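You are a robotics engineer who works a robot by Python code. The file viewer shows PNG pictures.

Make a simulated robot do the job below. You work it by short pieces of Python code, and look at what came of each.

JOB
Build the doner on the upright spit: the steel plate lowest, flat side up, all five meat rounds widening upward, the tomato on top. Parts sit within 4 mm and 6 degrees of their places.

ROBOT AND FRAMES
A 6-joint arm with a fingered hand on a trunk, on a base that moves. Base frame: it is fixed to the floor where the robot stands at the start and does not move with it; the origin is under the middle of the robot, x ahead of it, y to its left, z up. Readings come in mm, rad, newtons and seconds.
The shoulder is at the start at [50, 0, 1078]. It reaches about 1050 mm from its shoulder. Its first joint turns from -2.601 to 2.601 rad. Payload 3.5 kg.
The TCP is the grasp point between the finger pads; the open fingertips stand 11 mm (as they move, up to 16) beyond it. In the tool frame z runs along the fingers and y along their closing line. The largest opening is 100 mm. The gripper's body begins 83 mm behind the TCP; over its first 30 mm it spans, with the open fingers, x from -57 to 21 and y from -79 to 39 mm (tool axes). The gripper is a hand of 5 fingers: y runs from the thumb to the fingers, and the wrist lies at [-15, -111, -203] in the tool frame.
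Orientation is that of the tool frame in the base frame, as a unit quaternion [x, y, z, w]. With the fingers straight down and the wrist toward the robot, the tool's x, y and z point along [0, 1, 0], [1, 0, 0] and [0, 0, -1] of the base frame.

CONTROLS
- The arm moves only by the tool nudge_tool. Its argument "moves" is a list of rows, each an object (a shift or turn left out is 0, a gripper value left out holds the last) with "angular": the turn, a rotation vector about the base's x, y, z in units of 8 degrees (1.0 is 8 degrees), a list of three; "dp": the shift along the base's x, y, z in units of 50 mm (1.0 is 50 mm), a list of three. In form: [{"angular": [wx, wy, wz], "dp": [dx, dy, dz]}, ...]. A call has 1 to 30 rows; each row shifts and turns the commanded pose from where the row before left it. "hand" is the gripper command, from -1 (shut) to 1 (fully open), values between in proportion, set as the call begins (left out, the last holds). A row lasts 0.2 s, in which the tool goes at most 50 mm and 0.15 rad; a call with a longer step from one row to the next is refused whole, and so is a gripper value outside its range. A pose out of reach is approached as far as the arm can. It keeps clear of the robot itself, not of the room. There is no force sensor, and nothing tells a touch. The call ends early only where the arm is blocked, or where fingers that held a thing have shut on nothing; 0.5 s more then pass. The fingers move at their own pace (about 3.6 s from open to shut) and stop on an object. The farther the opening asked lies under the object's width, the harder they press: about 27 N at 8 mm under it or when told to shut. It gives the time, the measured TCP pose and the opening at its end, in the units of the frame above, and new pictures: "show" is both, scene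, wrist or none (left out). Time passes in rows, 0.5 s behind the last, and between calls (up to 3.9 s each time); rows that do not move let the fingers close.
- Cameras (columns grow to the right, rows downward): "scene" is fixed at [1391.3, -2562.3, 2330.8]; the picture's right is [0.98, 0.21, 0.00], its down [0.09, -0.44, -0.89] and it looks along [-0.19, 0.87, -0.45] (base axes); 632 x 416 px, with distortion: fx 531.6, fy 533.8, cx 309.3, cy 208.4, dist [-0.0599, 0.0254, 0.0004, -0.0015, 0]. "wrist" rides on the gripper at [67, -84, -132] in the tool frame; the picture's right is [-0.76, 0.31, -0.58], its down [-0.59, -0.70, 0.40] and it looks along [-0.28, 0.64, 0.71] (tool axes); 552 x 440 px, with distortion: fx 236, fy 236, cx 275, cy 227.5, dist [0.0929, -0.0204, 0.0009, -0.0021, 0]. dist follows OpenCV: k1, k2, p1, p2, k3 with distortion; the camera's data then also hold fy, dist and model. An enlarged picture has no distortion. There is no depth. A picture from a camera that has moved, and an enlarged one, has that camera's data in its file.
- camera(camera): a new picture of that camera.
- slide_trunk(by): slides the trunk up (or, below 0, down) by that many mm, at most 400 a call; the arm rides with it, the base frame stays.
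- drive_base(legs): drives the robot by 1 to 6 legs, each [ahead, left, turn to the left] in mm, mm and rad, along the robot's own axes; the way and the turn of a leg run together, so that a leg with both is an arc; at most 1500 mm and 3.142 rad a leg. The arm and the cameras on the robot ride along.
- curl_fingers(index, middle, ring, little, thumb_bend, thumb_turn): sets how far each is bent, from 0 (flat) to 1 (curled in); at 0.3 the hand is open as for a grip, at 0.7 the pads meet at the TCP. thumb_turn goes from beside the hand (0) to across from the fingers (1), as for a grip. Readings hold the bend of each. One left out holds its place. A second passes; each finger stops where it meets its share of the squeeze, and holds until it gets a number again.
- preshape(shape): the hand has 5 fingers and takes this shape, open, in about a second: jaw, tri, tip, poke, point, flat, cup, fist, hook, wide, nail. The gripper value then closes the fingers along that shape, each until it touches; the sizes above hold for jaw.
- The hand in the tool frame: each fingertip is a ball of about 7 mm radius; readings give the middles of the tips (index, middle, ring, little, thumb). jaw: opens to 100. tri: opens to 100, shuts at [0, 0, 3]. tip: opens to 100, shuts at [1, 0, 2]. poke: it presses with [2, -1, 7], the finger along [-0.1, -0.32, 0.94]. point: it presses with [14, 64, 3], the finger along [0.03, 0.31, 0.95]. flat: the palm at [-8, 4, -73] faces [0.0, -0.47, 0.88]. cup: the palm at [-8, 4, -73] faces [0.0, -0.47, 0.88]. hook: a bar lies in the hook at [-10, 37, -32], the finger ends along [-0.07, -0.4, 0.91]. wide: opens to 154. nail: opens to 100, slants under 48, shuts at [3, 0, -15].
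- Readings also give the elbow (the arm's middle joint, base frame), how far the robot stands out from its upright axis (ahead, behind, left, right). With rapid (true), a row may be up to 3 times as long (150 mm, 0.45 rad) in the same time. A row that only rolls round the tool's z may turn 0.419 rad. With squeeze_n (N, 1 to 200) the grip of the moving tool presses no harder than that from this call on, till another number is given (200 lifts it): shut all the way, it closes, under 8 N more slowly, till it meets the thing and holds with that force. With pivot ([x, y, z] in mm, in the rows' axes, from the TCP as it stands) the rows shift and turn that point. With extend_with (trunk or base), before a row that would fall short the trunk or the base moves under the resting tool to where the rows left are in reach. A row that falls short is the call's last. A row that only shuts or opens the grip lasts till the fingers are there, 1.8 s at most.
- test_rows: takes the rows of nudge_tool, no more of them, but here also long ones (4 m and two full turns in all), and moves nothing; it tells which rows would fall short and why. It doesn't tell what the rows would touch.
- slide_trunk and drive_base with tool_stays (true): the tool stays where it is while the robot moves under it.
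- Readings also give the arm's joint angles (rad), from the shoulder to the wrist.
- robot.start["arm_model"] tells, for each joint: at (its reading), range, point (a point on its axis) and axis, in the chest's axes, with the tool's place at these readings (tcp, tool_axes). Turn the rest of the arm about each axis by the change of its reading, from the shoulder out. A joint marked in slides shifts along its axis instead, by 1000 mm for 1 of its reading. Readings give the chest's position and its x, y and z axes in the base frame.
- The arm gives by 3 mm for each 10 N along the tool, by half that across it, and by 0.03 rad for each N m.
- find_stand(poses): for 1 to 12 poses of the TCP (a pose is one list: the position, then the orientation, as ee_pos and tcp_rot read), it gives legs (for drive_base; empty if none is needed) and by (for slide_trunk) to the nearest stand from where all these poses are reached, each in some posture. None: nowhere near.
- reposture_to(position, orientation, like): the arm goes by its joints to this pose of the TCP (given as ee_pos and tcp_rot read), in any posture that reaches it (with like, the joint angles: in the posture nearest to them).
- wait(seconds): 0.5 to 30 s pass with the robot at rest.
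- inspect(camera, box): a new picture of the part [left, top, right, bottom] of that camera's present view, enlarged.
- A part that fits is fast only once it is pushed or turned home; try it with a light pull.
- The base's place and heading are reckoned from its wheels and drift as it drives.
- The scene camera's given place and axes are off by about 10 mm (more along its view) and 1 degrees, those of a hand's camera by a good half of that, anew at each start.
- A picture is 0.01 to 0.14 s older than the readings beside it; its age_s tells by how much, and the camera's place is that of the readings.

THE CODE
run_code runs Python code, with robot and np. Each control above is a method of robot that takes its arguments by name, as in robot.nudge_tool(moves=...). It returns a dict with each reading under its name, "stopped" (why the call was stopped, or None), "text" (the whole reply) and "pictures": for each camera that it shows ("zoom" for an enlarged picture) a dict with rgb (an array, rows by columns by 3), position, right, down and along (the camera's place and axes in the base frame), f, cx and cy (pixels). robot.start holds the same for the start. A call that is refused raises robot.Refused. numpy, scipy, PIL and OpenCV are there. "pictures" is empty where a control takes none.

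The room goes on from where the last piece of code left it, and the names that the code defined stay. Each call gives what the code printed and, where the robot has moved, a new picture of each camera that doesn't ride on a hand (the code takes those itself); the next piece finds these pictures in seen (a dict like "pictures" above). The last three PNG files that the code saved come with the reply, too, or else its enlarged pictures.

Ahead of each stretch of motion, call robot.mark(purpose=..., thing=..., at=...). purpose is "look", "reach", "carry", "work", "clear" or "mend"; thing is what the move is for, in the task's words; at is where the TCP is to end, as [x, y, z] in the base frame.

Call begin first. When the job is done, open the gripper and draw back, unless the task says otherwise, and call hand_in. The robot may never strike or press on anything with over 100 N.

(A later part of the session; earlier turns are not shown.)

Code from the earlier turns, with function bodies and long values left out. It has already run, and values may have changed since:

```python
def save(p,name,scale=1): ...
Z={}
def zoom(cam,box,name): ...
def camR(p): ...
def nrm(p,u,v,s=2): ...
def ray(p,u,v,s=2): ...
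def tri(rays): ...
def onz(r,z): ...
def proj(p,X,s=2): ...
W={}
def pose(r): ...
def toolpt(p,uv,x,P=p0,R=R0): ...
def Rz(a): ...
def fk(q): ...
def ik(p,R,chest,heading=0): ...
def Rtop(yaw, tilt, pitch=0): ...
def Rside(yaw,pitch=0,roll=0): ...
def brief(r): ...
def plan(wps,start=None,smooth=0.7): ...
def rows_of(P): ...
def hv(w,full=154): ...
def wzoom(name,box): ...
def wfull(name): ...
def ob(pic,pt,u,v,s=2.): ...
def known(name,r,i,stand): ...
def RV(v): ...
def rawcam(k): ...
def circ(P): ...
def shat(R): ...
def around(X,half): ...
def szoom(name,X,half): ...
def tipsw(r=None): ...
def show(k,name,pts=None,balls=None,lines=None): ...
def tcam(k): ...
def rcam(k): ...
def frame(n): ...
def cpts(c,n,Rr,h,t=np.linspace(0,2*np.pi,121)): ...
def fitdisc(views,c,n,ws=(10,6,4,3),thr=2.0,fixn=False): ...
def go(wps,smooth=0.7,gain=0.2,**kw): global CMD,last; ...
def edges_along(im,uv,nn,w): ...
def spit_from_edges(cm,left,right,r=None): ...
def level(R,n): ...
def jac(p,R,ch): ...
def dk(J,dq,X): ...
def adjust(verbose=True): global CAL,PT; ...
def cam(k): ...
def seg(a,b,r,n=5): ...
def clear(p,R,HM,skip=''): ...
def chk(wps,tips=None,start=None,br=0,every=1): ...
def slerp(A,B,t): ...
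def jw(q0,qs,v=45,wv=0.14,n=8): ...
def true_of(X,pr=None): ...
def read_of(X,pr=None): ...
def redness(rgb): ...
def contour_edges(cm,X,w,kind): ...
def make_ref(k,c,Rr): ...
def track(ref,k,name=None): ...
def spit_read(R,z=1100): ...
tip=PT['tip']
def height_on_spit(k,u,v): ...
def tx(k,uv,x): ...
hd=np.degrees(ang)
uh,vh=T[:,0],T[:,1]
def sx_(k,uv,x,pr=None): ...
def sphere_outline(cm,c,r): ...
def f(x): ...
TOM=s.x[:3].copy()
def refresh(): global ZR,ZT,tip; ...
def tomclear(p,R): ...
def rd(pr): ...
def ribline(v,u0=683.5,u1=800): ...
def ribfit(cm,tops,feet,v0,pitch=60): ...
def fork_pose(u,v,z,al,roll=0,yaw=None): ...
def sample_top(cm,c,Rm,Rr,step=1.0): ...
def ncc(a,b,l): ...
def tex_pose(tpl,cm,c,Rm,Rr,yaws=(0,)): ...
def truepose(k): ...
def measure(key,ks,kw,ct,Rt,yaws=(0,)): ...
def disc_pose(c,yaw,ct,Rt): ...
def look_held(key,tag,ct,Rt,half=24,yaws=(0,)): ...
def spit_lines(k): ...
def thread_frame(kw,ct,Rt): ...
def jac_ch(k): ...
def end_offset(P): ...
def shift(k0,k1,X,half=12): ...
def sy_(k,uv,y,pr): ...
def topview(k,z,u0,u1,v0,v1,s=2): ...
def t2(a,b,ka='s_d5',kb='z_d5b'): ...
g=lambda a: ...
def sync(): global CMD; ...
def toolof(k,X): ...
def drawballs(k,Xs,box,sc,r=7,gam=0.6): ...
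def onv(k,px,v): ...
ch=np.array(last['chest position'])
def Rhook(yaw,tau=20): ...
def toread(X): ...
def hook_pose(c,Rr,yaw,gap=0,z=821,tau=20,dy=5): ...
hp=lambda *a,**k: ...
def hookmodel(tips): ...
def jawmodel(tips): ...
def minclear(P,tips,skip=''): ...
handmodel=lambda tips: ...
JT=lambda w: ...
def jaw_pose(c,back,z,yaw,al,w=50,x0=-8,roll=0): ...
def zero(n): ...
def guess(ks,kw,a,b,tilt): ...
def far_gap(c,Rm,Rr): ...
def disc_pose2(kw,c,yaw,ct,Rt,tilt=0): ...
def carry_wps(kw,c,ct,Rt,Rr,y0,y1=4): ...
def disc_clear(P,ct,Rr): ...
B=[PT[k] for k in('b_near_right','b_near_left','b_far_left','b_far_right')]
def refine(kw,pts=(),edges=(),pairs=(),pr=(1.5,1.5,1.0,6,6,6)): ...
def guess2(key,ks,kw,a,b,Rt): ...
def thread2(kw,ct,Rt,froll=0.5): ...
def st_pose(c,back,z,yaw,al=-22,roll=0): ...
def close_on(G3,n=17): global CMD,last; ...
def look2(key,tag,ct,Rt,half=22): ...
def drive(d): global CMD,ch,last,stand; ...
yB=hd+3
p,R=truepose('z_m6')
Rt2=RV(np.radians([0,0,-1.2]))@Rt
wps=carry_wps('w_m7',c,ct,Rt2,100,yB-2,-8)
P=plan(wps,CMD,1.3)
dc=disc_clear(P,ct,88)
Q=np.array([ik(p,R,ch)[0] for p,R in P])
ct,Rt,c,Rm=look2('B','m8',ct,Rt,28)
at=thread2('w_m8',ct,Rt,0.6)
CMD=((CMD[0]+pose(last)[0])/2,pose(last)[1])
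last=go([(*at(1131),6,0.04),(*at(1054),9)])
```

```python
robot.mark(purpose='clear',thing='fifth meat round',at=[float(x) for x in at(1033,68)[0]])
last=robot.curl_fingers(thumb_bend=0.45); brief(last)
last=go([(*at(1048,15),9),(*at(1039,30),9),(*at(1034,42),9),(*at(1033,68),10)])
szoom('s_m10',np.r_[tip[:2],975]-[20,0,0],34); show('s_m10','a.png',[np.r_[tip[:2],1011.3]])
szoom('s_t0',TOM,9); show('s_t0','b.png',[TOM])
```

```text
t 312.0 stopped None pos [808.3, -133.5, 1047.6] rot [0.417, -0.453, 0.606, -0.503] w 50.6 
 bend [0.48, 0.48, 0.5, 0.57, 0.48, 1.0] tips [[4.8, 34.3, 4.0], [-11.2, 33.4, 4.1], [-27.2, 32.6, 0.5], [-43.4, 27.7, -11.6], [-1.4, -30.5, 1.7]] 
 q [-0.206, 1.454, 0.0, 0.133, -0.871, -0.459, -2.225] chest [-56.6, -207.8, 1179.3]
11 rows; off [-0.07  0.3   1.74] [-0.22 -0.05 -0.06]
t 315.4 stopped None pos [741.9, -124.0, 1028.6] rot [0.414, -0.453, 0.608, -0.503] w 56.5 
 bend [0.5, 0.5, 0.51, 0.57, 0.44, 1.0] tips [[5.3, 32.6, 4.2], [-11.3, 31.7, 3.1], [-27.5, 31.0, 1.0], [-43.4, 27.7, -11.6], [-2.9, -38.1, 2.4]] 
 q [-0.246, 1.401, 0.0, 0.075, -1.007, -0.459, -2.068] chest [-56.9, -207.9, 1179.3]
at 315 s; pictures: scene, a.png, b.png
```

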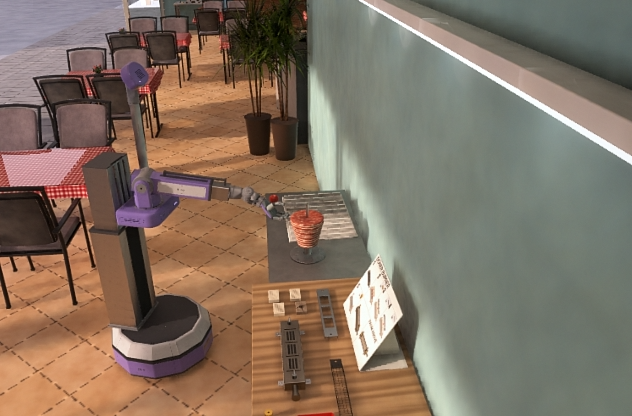

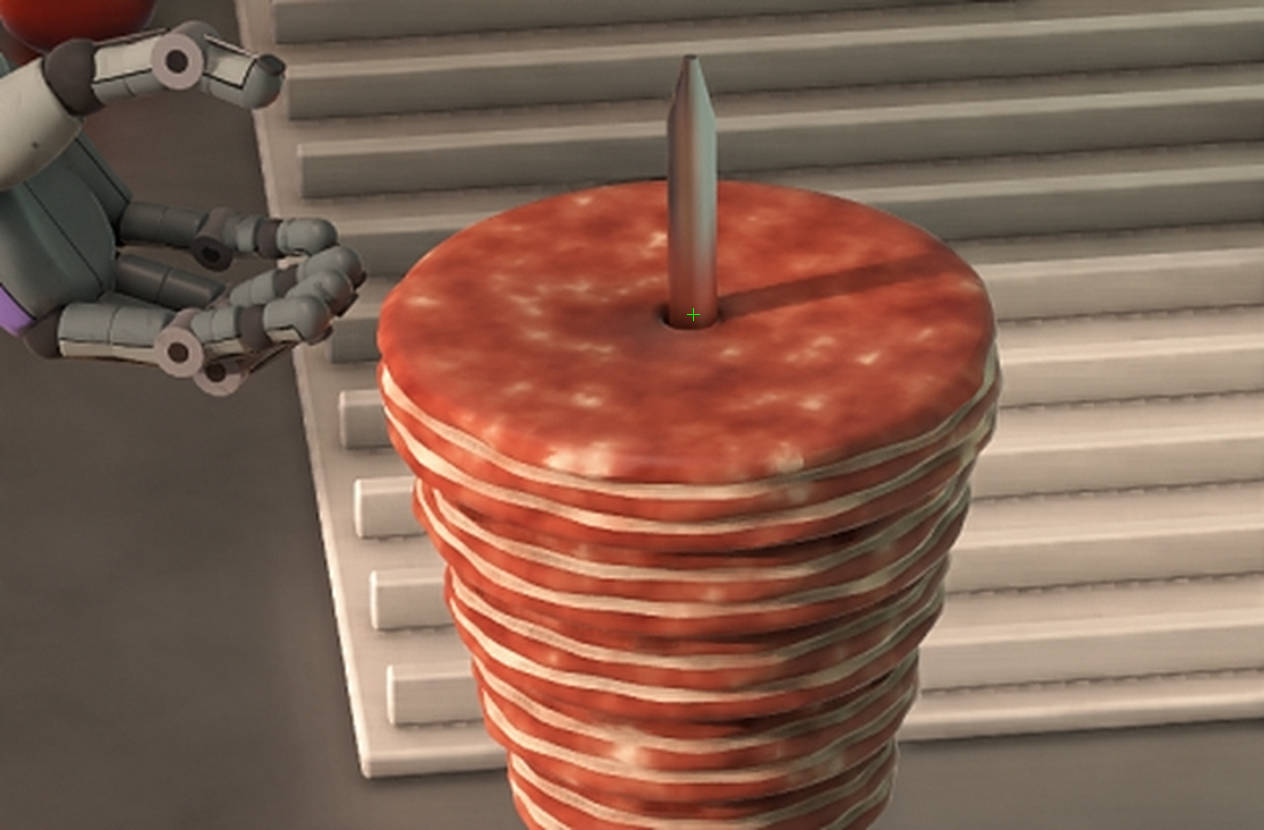

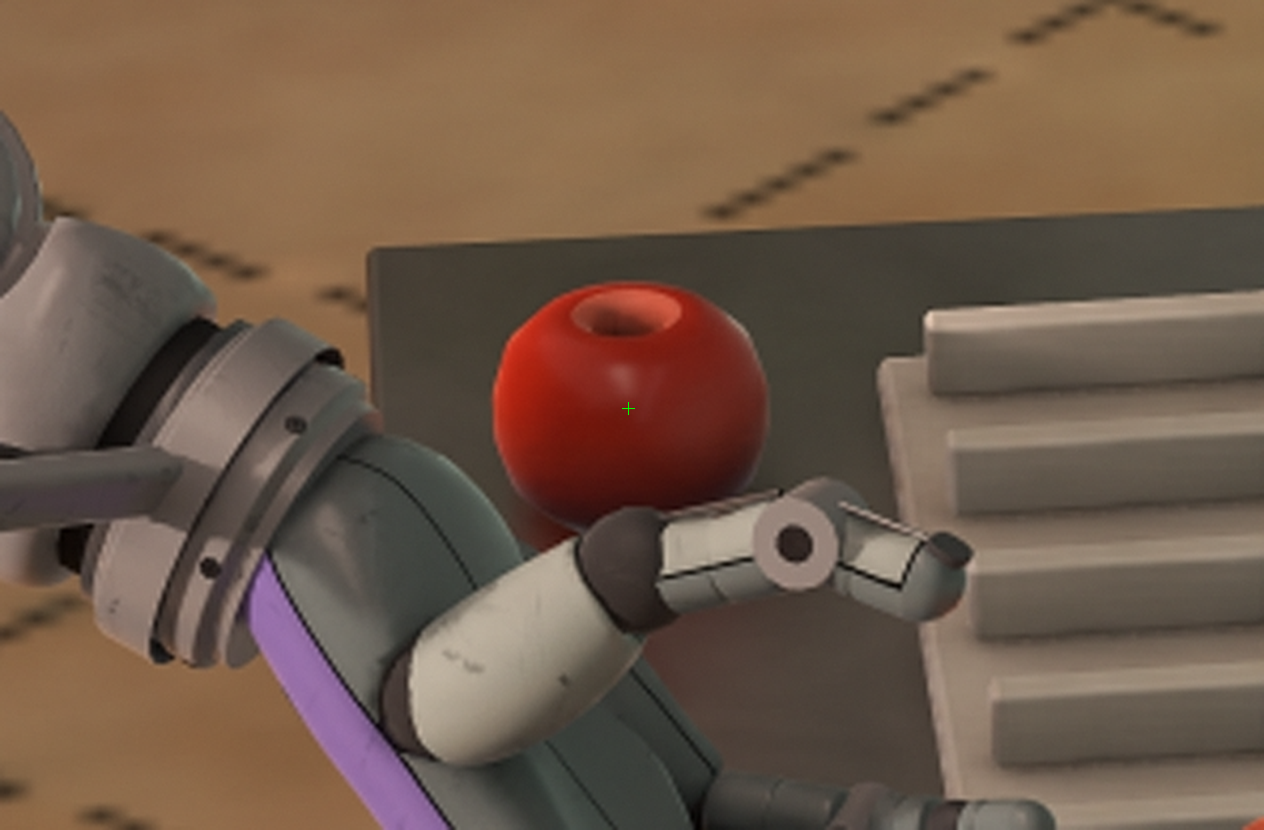

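```python
print(height_on_spit('s_m10',690,314))
STACK=[(65,918),(73,950),(81,982),(89,1014)]
RT=Rtop(hd+6,0)
def tom_pose(c,dz=0): return toread(c)+[0,0,dz]-RT@[-2.5,0,1.5],RT
G0=tom_pose(TOM,48)
q0=ik(*CMD,ch)[0]; q1=ik(G0[0]+[0,0,20],G0[1],ch)[0]; qm=q0+(q1-q0)*0.25; qm[3]=0.07; qm[0]-=0.03; print(q0,q1)
wps=jw(q0,[qm,q1],v=45,wv=0.145,n=6)+[(*G0,14)]; P=plan(wps,CMD); m=minclear(P,JT(80)); print(len(P),m)
assert min(m.values())>=11
robot.mark(purpose='reach',thing='tomato',at=[float(x) for x in tom_pose(TOM)[0]])
last=go(wps,hand=hv(82,100))
szoom('s_t1',TOM+[0,0,25],16); wzoom('z_t1',[150,150,400,350]); show('s_t1','a.png',[TOM],true_of(tipsw())); show('z_t1','b.png',[TOM,TOM+[0,0,23]],None,[sphere_outline(cam('z_t1'),TOM,30)])
```

```text
[ 865.08 -136.73 1011.29]
[-0.25  1.4   0.    0.07 -1.   -0.46 -2.07] [-0.96  1.43  0.    0.27 -0.42 -0.91  0.73]
26 {'stack': 13, 'tom': 28}
25 rows; off [-1.77 -1.38 -0.12] [-0.13 -0.19  0.18]
t 320.6 stopped None pos [514.2, 453.5, 852.6] rot [0.553, 0.833, 0.0, 0.002] w 83.5 
 bend [0.38, 0.37, 0.37, 0.37, 0.37, 0.99] tips [[5.9, 46.8, 1.9], [-11.5, 47.7, 3.6], [-27.0, 48.5, -0.2], [-42.7, 46.8, -17.5], [-0.4, -50.2, 3.1]] 
 q [-0.956, 1.407, 0.0, 0.269, -0.428, -0.883, 0.745] chest [-57.4, -206.5, 1178.0]
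at 321 s; pictures: scene, a.png, b.png
```

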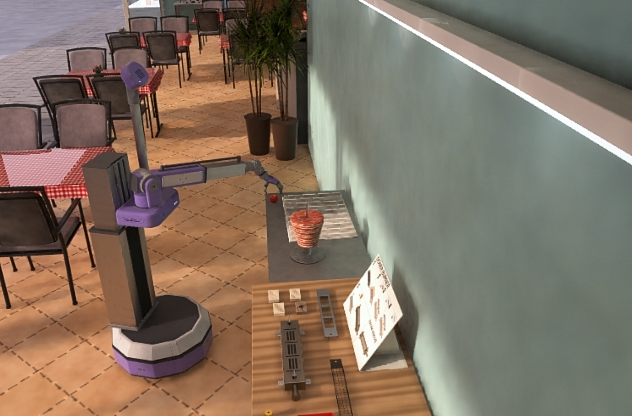

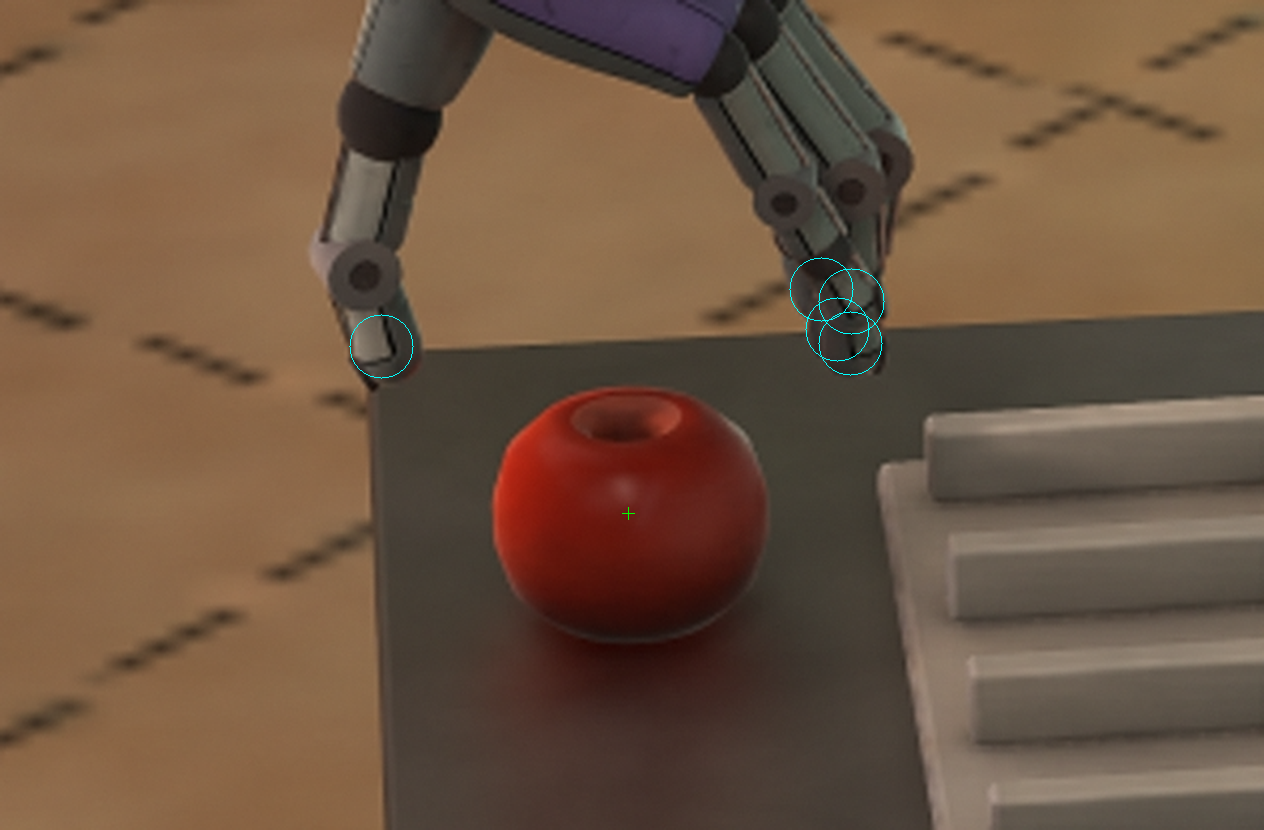

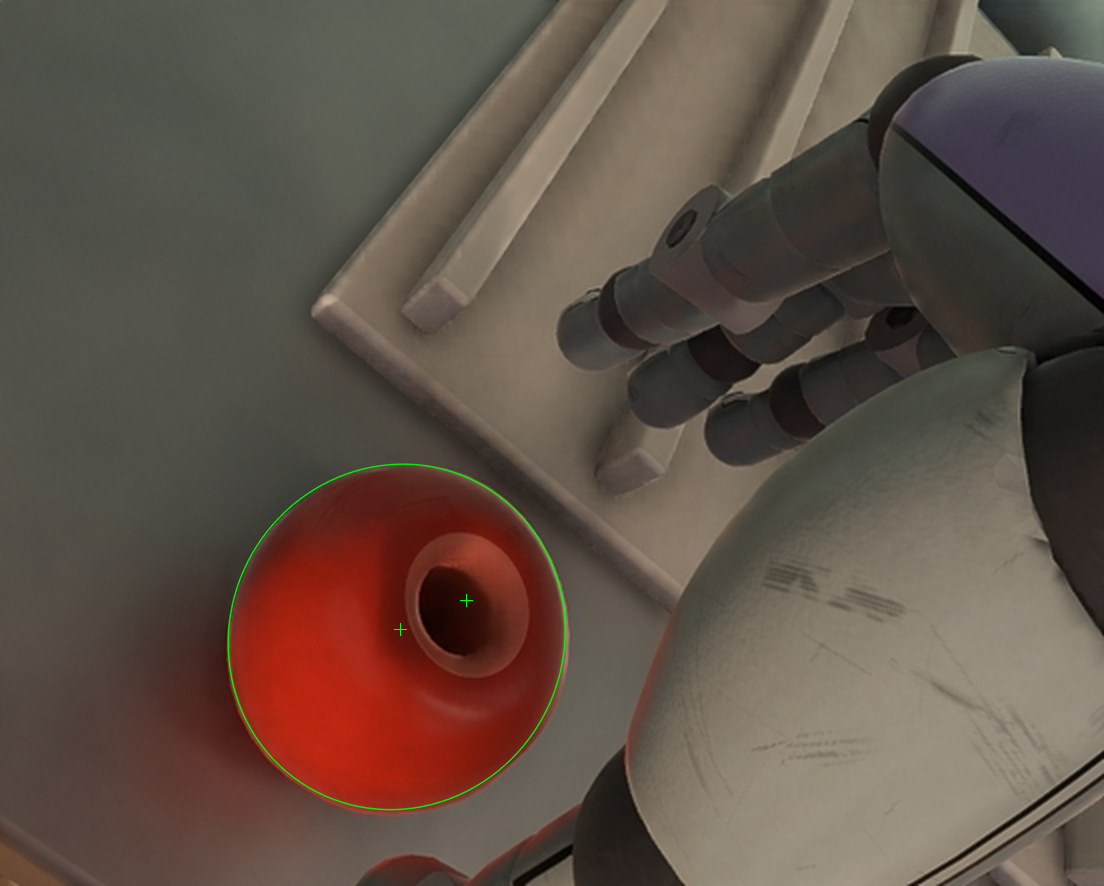

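```python
Xt,e1=tri([ray(cam('s_t1'),627,417),ray(cam('z_t1'),467,605)]); Xc,e2=tri([ray(cam('s_t1'),630,513),ray(cam('z_t1'),402,632)])
print(Xt,e1,toolof('z_t1',Xt),Xc,e2,toolof('z_t1',Xc))
tc=toolof('z_t1',Xc); R=pose(last)[1]
d=R@(tc-[-2.5,-0.5,2.5]); print(d); assert abs(d[2]+48)<4
last=go([((CMD[0]+pose(last)[0])/2+d,None,11)])
last=robot.nudge_tool(moves=zero(3),hand=-1,squeeze_n=12); brief(last)
szoom('s_t2',TOM+[0,0,25],16); wzoom('z_t2',[150,150,400,350]); show('s_t2','a.png',[Xc,Xt]); show('z_t2','b.png',[Xc,Xt],None,[sphere_outline(cam('z_t2'),Xc,30)])
```

```text
[514.76 452.04 826.28] [0.58, 0.58] [-1.06  2.31 25.69] [514.83 452.1  803.26] [0.25, 0.25] [-0.9   2.36 48.72]
[  2.17   2.48 -46.22]
8 rows; off [-1.58  0.77  0.67] [-0.26 -0.18  0.14]
t 322.5 stopped None pos [515.5, 457.3, 807.1] rot [0.553, 0.833, -0.001, 0.003] w 83.5 
 bend [0.38, 0.37, 0.37, 0.37, 0.37, 0.99] tips [[5.9, 46.8, 1.9], [-11.5, 47.7, 3.6], [-27.0, 48.5, -0.2], [-42.7, 46.8, -17.5], [-0.4, -50.2, 3.1]] 
 q [-0.956, 1.349, 0.0, 0.281, -0.45, -0.829, 0.777] chest [-57.4, -206.5, 1178.0]
t 325.7 stopped None pos [515.6, 457.2, 807.0] rot [0.553, 0.833, -0.001, 0.003] w 50.1 
 bend [0.49, 0.49, 0.56, 0.56, 0.5, 1.0] tips [[4.7, 33.8, 3.4], [-10.9, 33.4, 3.8], [-27.6, 25.1, 0.1], [-41.8, 27.9, -11.9], [0.8, -34.0, 2.7]] 
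 q [-0.956, 1.347, 0.0, 0.281, -0.45, -0.829, 0.777] chest [-57.3, -206.5, 1177.9]
at 326 s; pictures: scene, a.png, b.png
```

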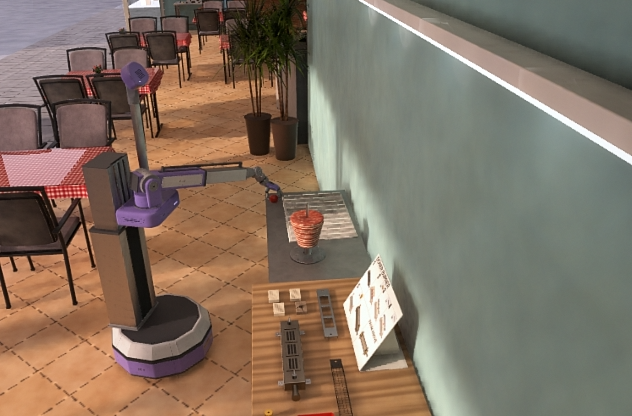

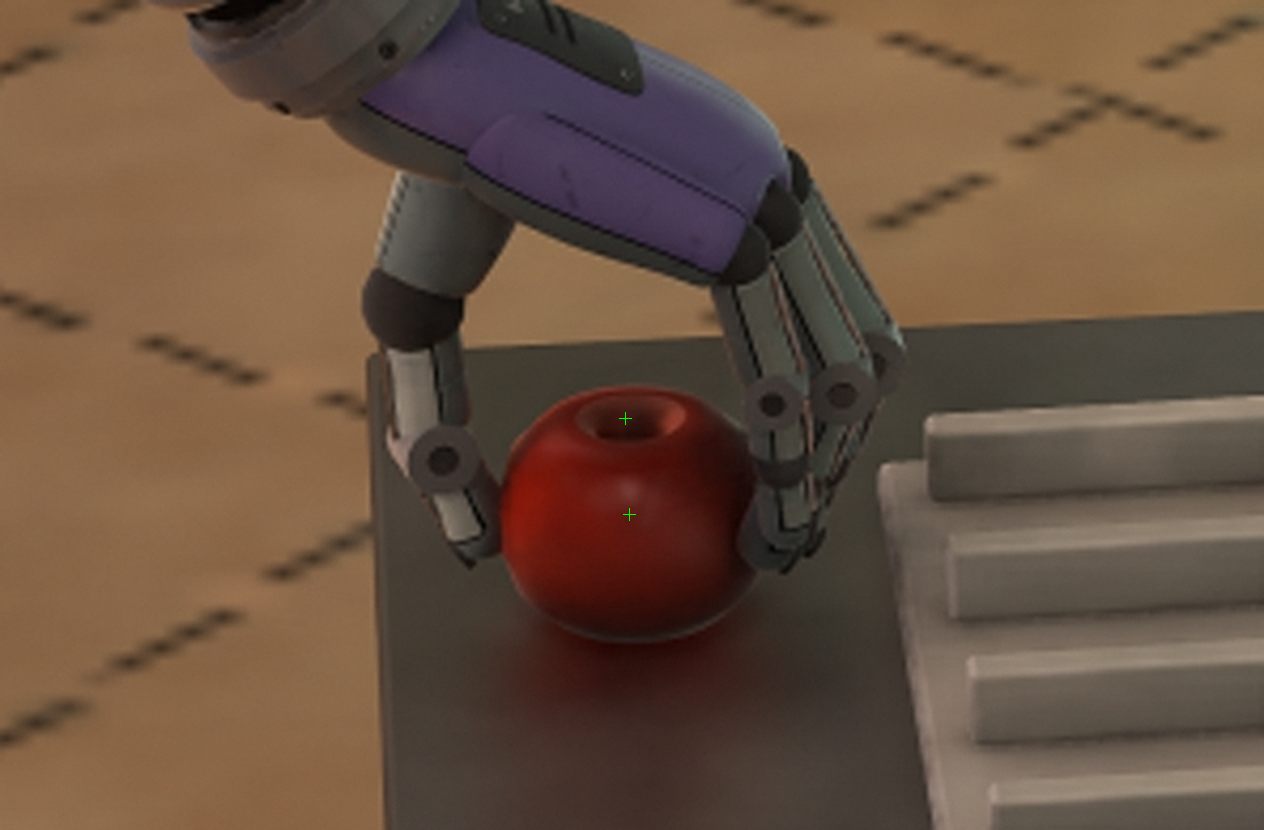

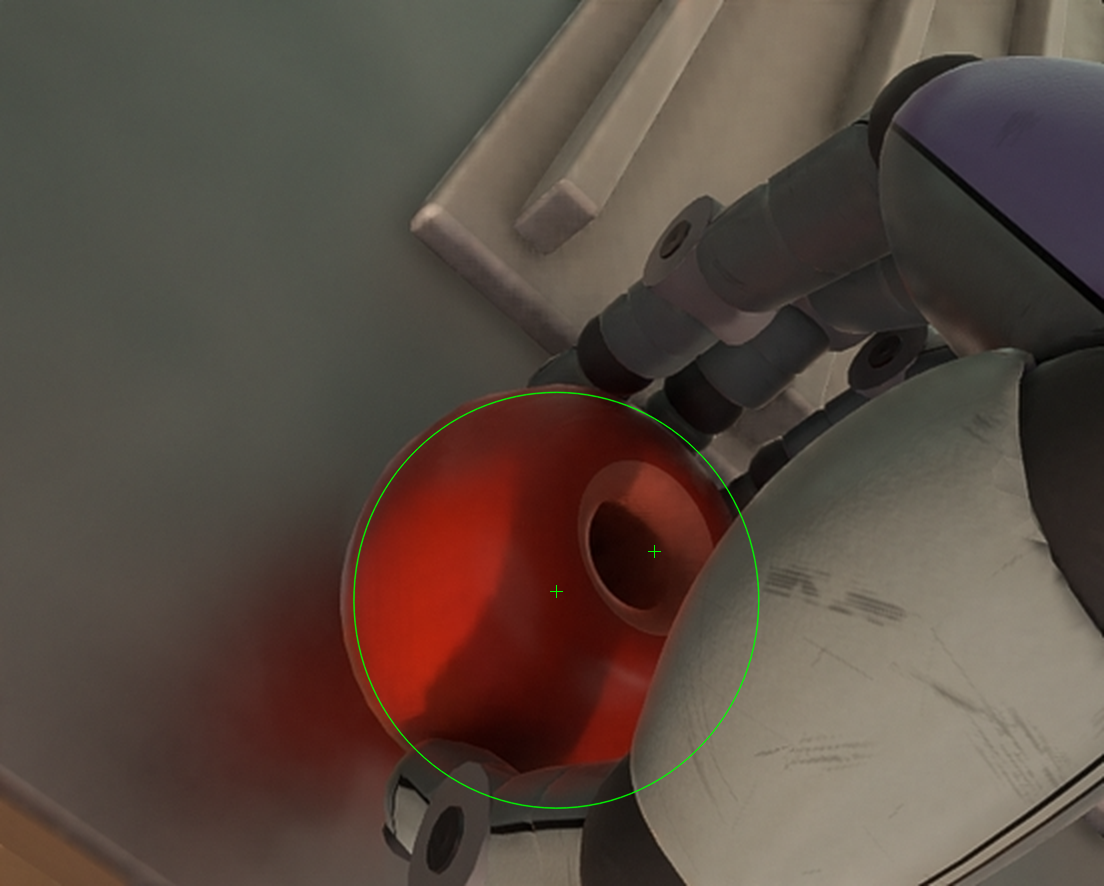

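```python
tc=toolof('z_t2',Xc)+[0.9,1.0,0]; print(tc)
RS=Rtop(4,0); off=W['z_t2'][0]-truepose('z_t2')[0]; print(off)
tp=lambda X,R:(np.array(X,float)-R@tc+[0.5,0,0],R)
robot.mark(purpose='carry',thing='tomato',at=[float(x) for x in tp(np.r_[tip[:2],1035],RS)[0]])
last=go([(CMD[0]+[0,0,28],None,12)],smooth=0.5)
wzoom('z_t3',[150,150,400,350])
def red(k): a=Z[k]['rgb'].astype(float); return (a[...,0]>1.8*a[...,1])&(a[...,0]>50)
m2,m3=red('z_t2'),red('z_t3'); iou=(m2&m3).sum()/(m2|m3).sum(); print('iou',iou)
if iou>0.9:
    d=np.r_[(Xc-tip)[:2],0]; d/=np.linalg.norm(d)
    wps=[(CMD[0]+[0,0,45]-25*d,None,25),(*tp(np.r_[(tip+110*d)[:2],1142],slerp(RT,RS,0.9)),42),(*tp(np.r_[(tip+20*d)[:2],1142],RS),30),(*tp(np.r_[tip[:2],1132],RS),14)]
    P=plan(wps,CMD,1.0); m=minclear(P,last['fingertips']); dm=min(np.linalg.norm(p+R@tc-tip) for p,R in P); print(len(P),m,dm)
    assert m.get('spit',99)>15 and dm>36
    last=go(wps,smooth=1.0)
szoom('s_t4',pose(last)[0]+[0,0,-15],18); wzoom('z_t4',[110,150,400,380]); cT=truepose('z_t4')[0]+truepose('z_t4')[1]@tc
show('s_t4','a.png',[cT,cT+[0,0,23],tip]); show('z_t4','b.png',[cT,cT+[0,0,23],tip],None,[sphere_outline(cam('z_t4'),cT,30.5)]+spit_lines('z_t4'))
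```

```text
[-3.11  0.81  3.05]
[2.17 1.32 0.72]
5 rows; off [-0.96  0.11  0.13] [-0.05 -0.12  0.11]
t 327.1 stopped None pos [515.8, 456.8, 834.7] rot [0.553, 0.833, 0.0, 0.002] w 49.4 
 bend [0.49, 0.49, 0.56, 0.56, 0.5, 1.0] tips [[4.7, 33.8, 3.4], [-10.9, 33.4, 3.8], [-27.6, 25.1, 0.1], [-41.8, 27.9, -11.9], [0.8, -34.0, 2.7]] 
 q [-0.956, 1.384, 0.0, 0.274, -0.436, -0.862, 0.756] chest [-57.3, -206.4, 1177.9]
iou 0.800566236502502
at 327 s; pictures: scene, a.png, b.png
```

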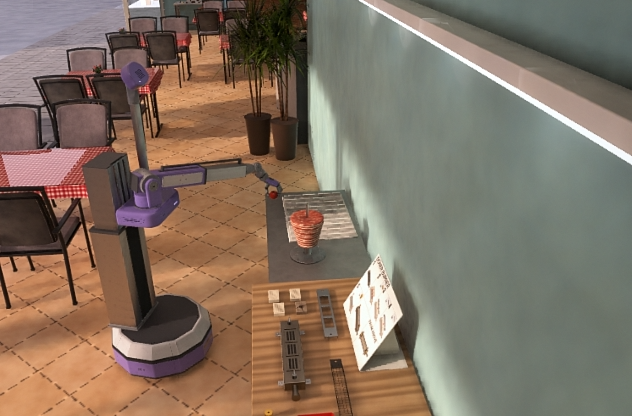

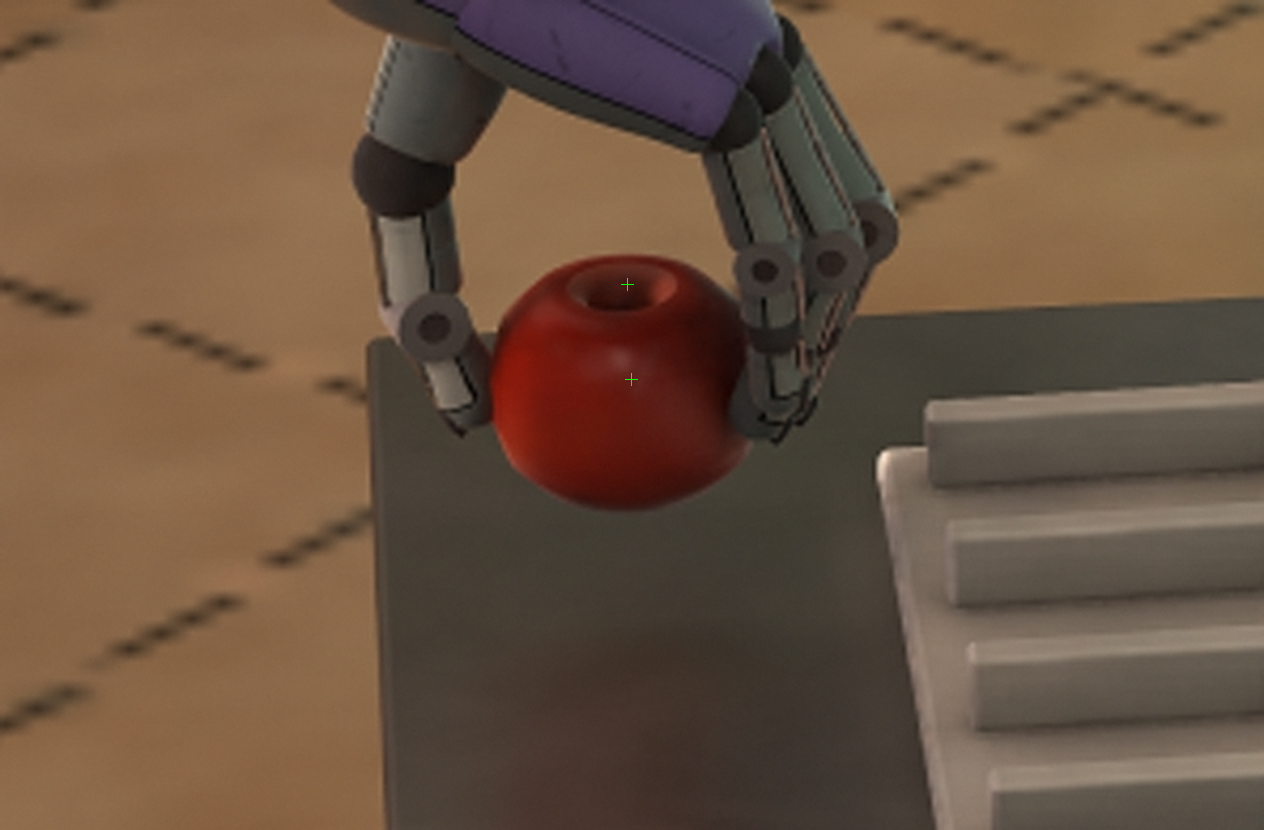

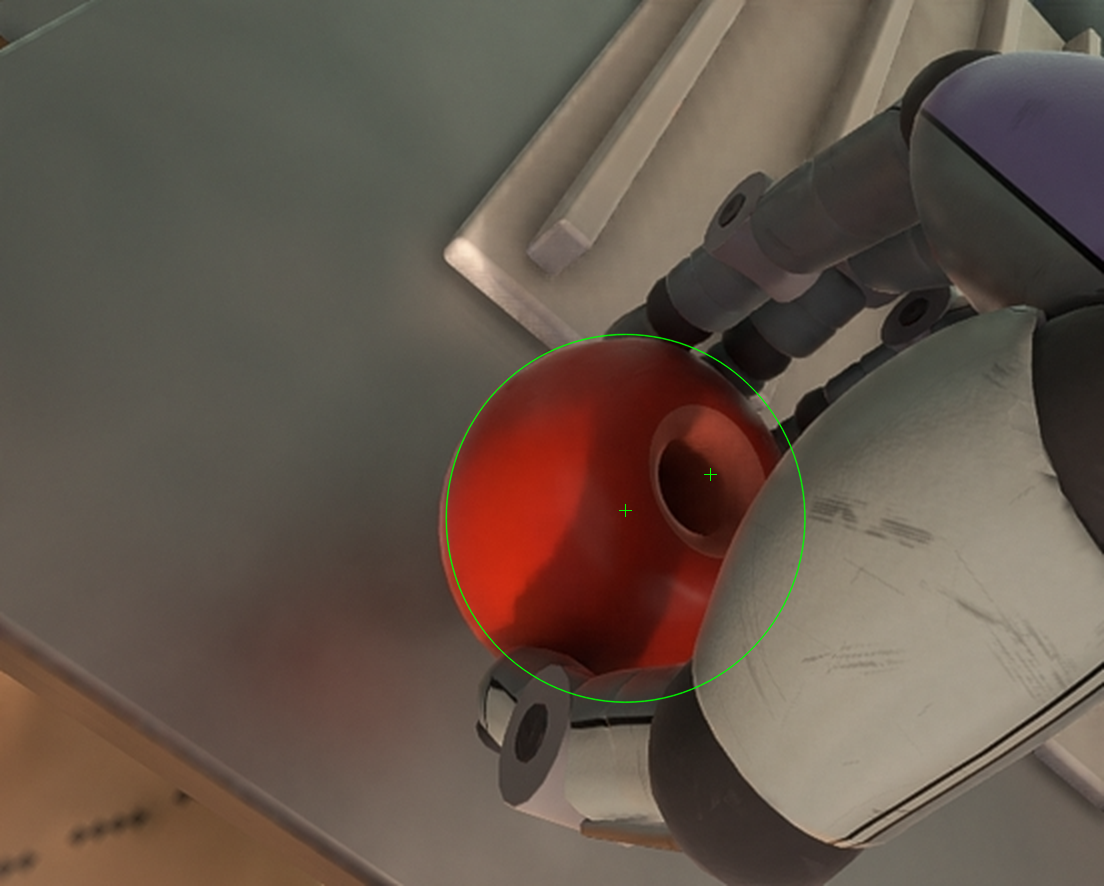

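```python
tc=np.array([-3,-0.3,3.])
d=np.r_[(Xc-tip)[:2],0]; d/=np.linalg.norm(d)
wps=[(CMD[0]+[0,0,40]-35*d,None,28),(*tp(np.r_[(tip+110*d)[:2],1142],slerp(RT,RS,0.9)),42),(*tp(np.r_[(tip+20*d)[:2],1142],RS),30),(*tp(np.r_[tip[:2],1132],RS),14)]
P=plan(wps,CMD,1.0); m=minclear(P,last['fingertips']); dm=min(np.linalg.norm(p+R@tc-tip) for p,R in P); print(len(P),m,dm,ik(*P[-1],ch)[0])
assert m.get('spit',99)>15 and dm>36
last=go(wps,smooth=1.0)
szoom('s_t5',pose(last)[0]+[0,0,-15],18); wzoom('z_t5',[110,150,400,380]); cT=truepose('z_t5')[0]+truepose('z_t5')[1]@tc; print(cT-tip)
show('s_t5','a.png',[cT,cT+[0,0,23],tip]); show('z_t5','b.png',[cT,cT+[0,0,23],tip,np.r_[tip[:2],1011.3]],None,[sphere_outline(cam('z_t5'),cT,30.5)]+spit_lines('z_t5'))
```

```text
26 {'table': 41, 'tom': 5, 'spit': 39} 38.14704786546052 [-0.07  1.78  0.    0.3   0.   -1.13 -0.  ]
25 rows; off [ 1.58 -1.47 -0.4 ] [-0.09  0.24  0.21]
t 332.5 stopped None pos [868.1, -135.0, 1134.6] rot [0.681, 0.733, -0.002, -0.001] w 49.4 
 bend [0.5, 0.49, 0.56, 0.56, 0.5, 1.0] tips [[4.7, 33.8, 3.4], [-10.9, 33.4, 3.8], [-27.6, 25.1, 0.1], [-41.8, 27.9, -11.9], [0.4, -34.9, 3.0]] 
 q [-0.065, 1.778, 0.0, 0.302, 0.003, -1.134, -0.007] chest [-54.5, -208.9, 1179.1]
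[-1.88 -0.54 37.13]
at 332 s; pictures: scene, a.png, b.png
```

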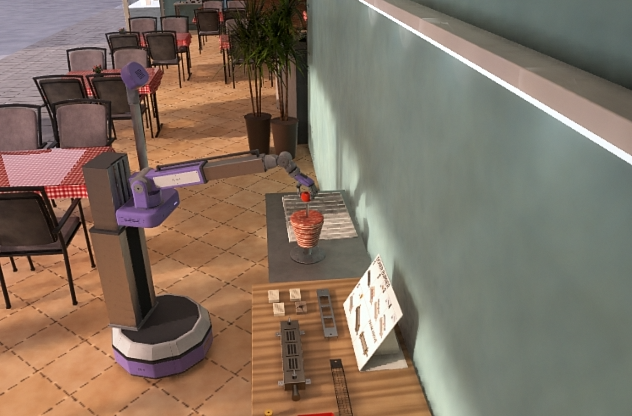

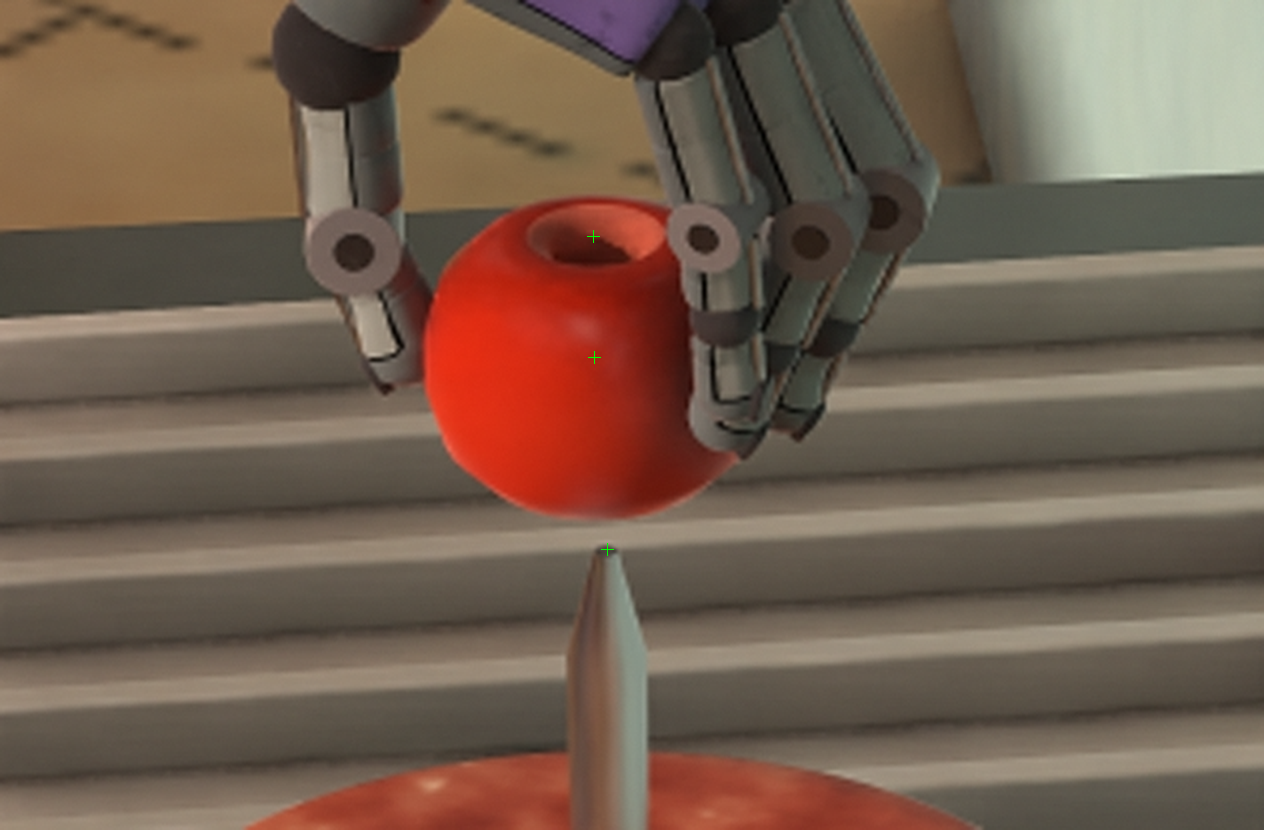

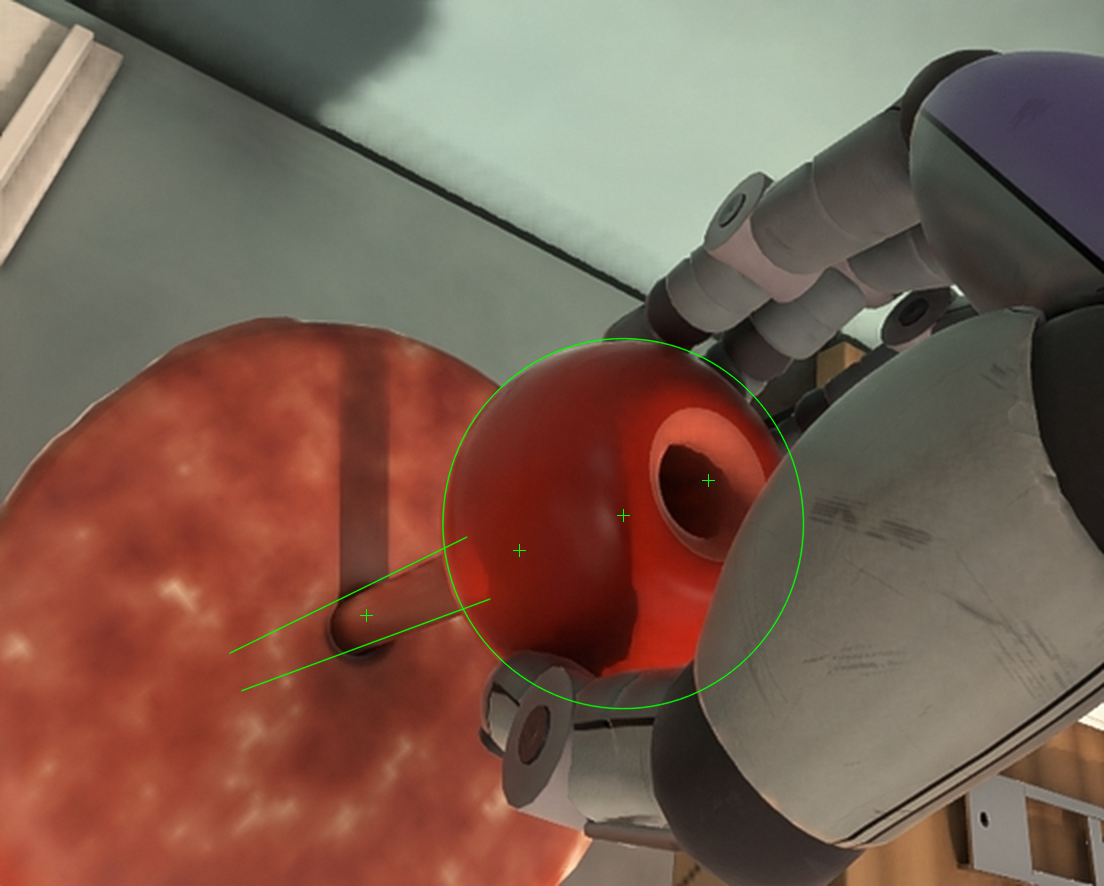

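```python
refine('z_t5',[],[('z_t5',(440,555),(462,615)),('z_t5',(370,591),(390,643))],[('s_t5',(598,235),'z_t5',(712,484))],pr=(1.5,1.5,1.0,3,3,3))
Xt,e=tri([ray(cam('s_t5'),598,235),ray(cam('z_t5'),712,484)]); print(Xt-tip,e,toolof('z_t5',Xt))
cT=truepose('z_t5')[0]+truepose('z_t5')[1]@np.array([-3.7,-0.5,3.]); print(cT-tip)
cT=(cT+Xt-[0,0,23])/2; dxy=np.r_[(tip-cT)[:2],0]; assert np.linalg.norm(dxy)<5
p0_=(CMD[0]+pose(last)[0])/2; p0_=CMD[0]+(pose(last)[0]-CMD[0])/2
zc=1012.4+20.7+1.0   # tomato centre when it rests on the top round
last=go([(p0_+dxy+[0,0,-8],None,6),(p0_+dxy+[0,0,zc+12-cT[2]],None,10),(p0_+dxy+[0,0,zc-cT[2]],None,5)])
szoom('s_t6',np.r_[tip[:2],1060],18); wzoom('z_t6',[110,150,400,380]); show('s_t6','a.png',[np.r_[tip[:2],1056.1]]); show('z_t6','b.png')
```

```text
view [ 0.84  0.64  0.13  1.41 -1.32  0.42] res [-0.78  0.97  0.18]
[-1.05 -0.57 60.44] [0.05, 0.05] [ -3.89  -0.66 -20.16]
[-1.   -0.4  37.28]
15 rows; off [0.21 0.23 1.55] [-0.07  0.19  0.17]
t 335.6 stopped None pos [868.7, -133.7, 1039.2] rot [0.681, 0.733, -0.002, -0.001] w 49.0 
 bend [0.5, 0.5, 0.56, 0.56, 0.5, 1.0] tips [[5.5, 32.7, 3.9], [-11.1, 32.3, 4.5], [-27.6, 25.1, 0.1], [-41.8, 27.9, -11.9], [0.4, -34.9, 3.0]] 
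 q [-0.066, 1.655, 0.0, 0.29, 0.002, -1.011, -0.005] chest [-54.9, -208.9, 1179.1]
at 336 s; pictures: scene, a.png, b.png
```

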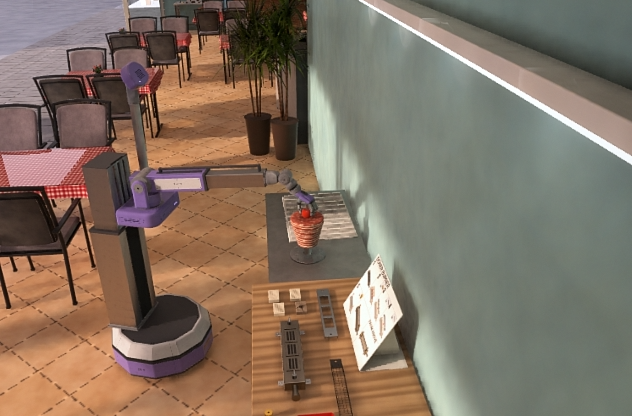

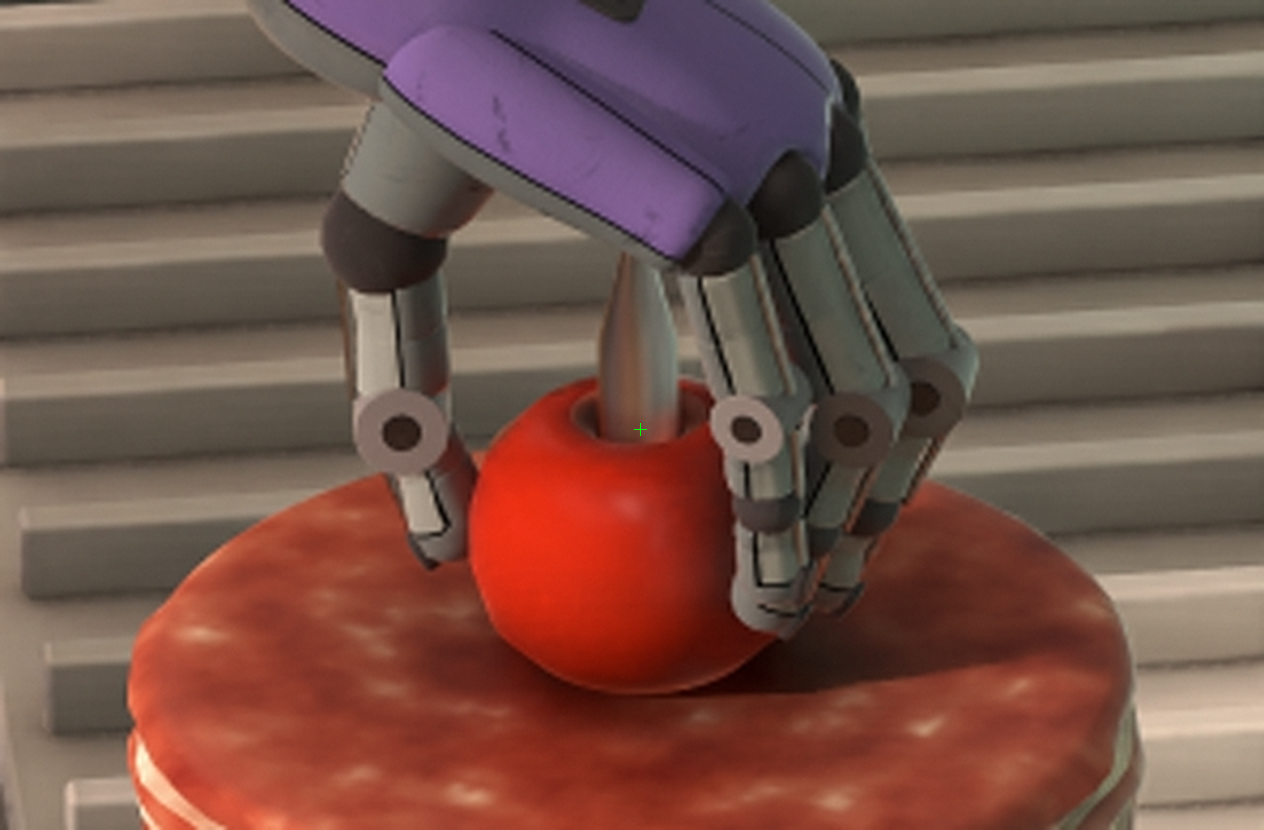

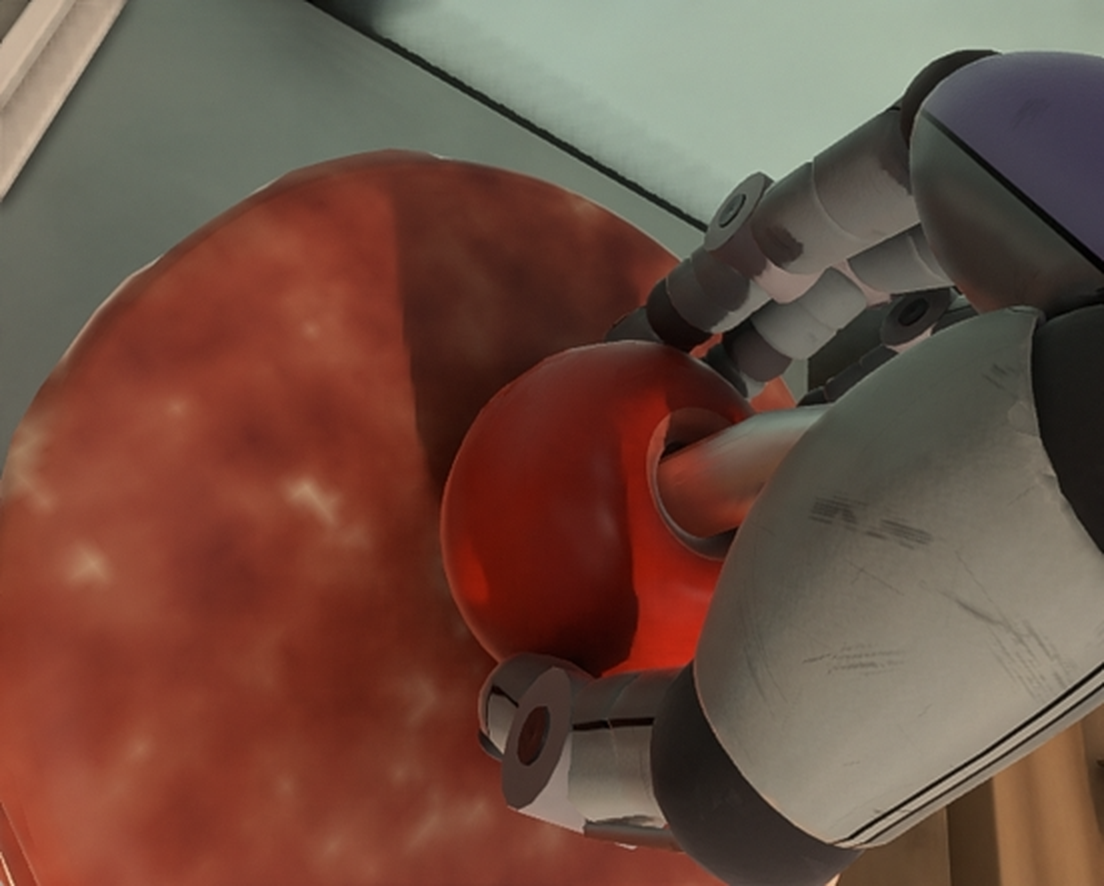

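```python
END=CMD[0]+[-150,-10,125]
robot.mark(purpose='clear',thing='tomato',at=[float(x) for x in END])
last=robot.nudge_tool(moves=zero(1),hand=1); brief(last)
if last['width']<75: last=robot.wait(seconds=0.8); print(last['width'])
assert last['width']>75
last=go([(CMD[0]+[0,0,100],None,25),(END,None,35)])
szoom('s_f1',np.r_[tip[:2],945],42); szoom('s_f2',np.r_[tip[:2],1040],18); wfull('w_f1')
show('s_f1','a.png'); show('s_f2','b.png',[np.r_[tip[:2],1056.1]]); show('w_f1','c.png')
```

```text
t 337.6 stopped None pos [868.8, -133.9, 1038.6] rot [0.681, 0.733, -0.002, -0.001] w 99.3 
 bend [0.3, 0.3, 0.29, 0.31, 0.28, 0.98] tips [[5.9, 55.6, -0.4], [-10.8, 57.4, 3.3], [-27.6, 57.0, 0.6], [-42.9, 53.7, -20.3], [0.0, -57.7, 2.7]] 
 q [-0.066, 1.655, 0.0, 0.29, 0.002, -1.011, -0.005] chest [-54.6, -208.9, 1179.1]
12 rows; off [-0.43  1.68  0.14] [-0.05 -0.01  0.14]
t 340.5 stopped None pos [718.1, -142.2, 1163.1] rot [0.681, 0.733, -0.001, 0.0] w 99.3 
 bend [0.3, 0.3, 0.29, 0.3, 0.28, 0.98] tips [[5.9, 55.6, -0.4], [-10.8, 57.4, 3.3], [-27.6, 57.0, 0.6], [-42.1, 54.0, -20.9], [0.0, -57.7, 2.7]] 
 q [-0.068, 1.868, 0.0, 0.164, 0.002, -1.223, -0.003] chest [-55.0, -208.9, 1179.1]
at 340 s; pictures: scene, a.png, b.png, c.png
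```

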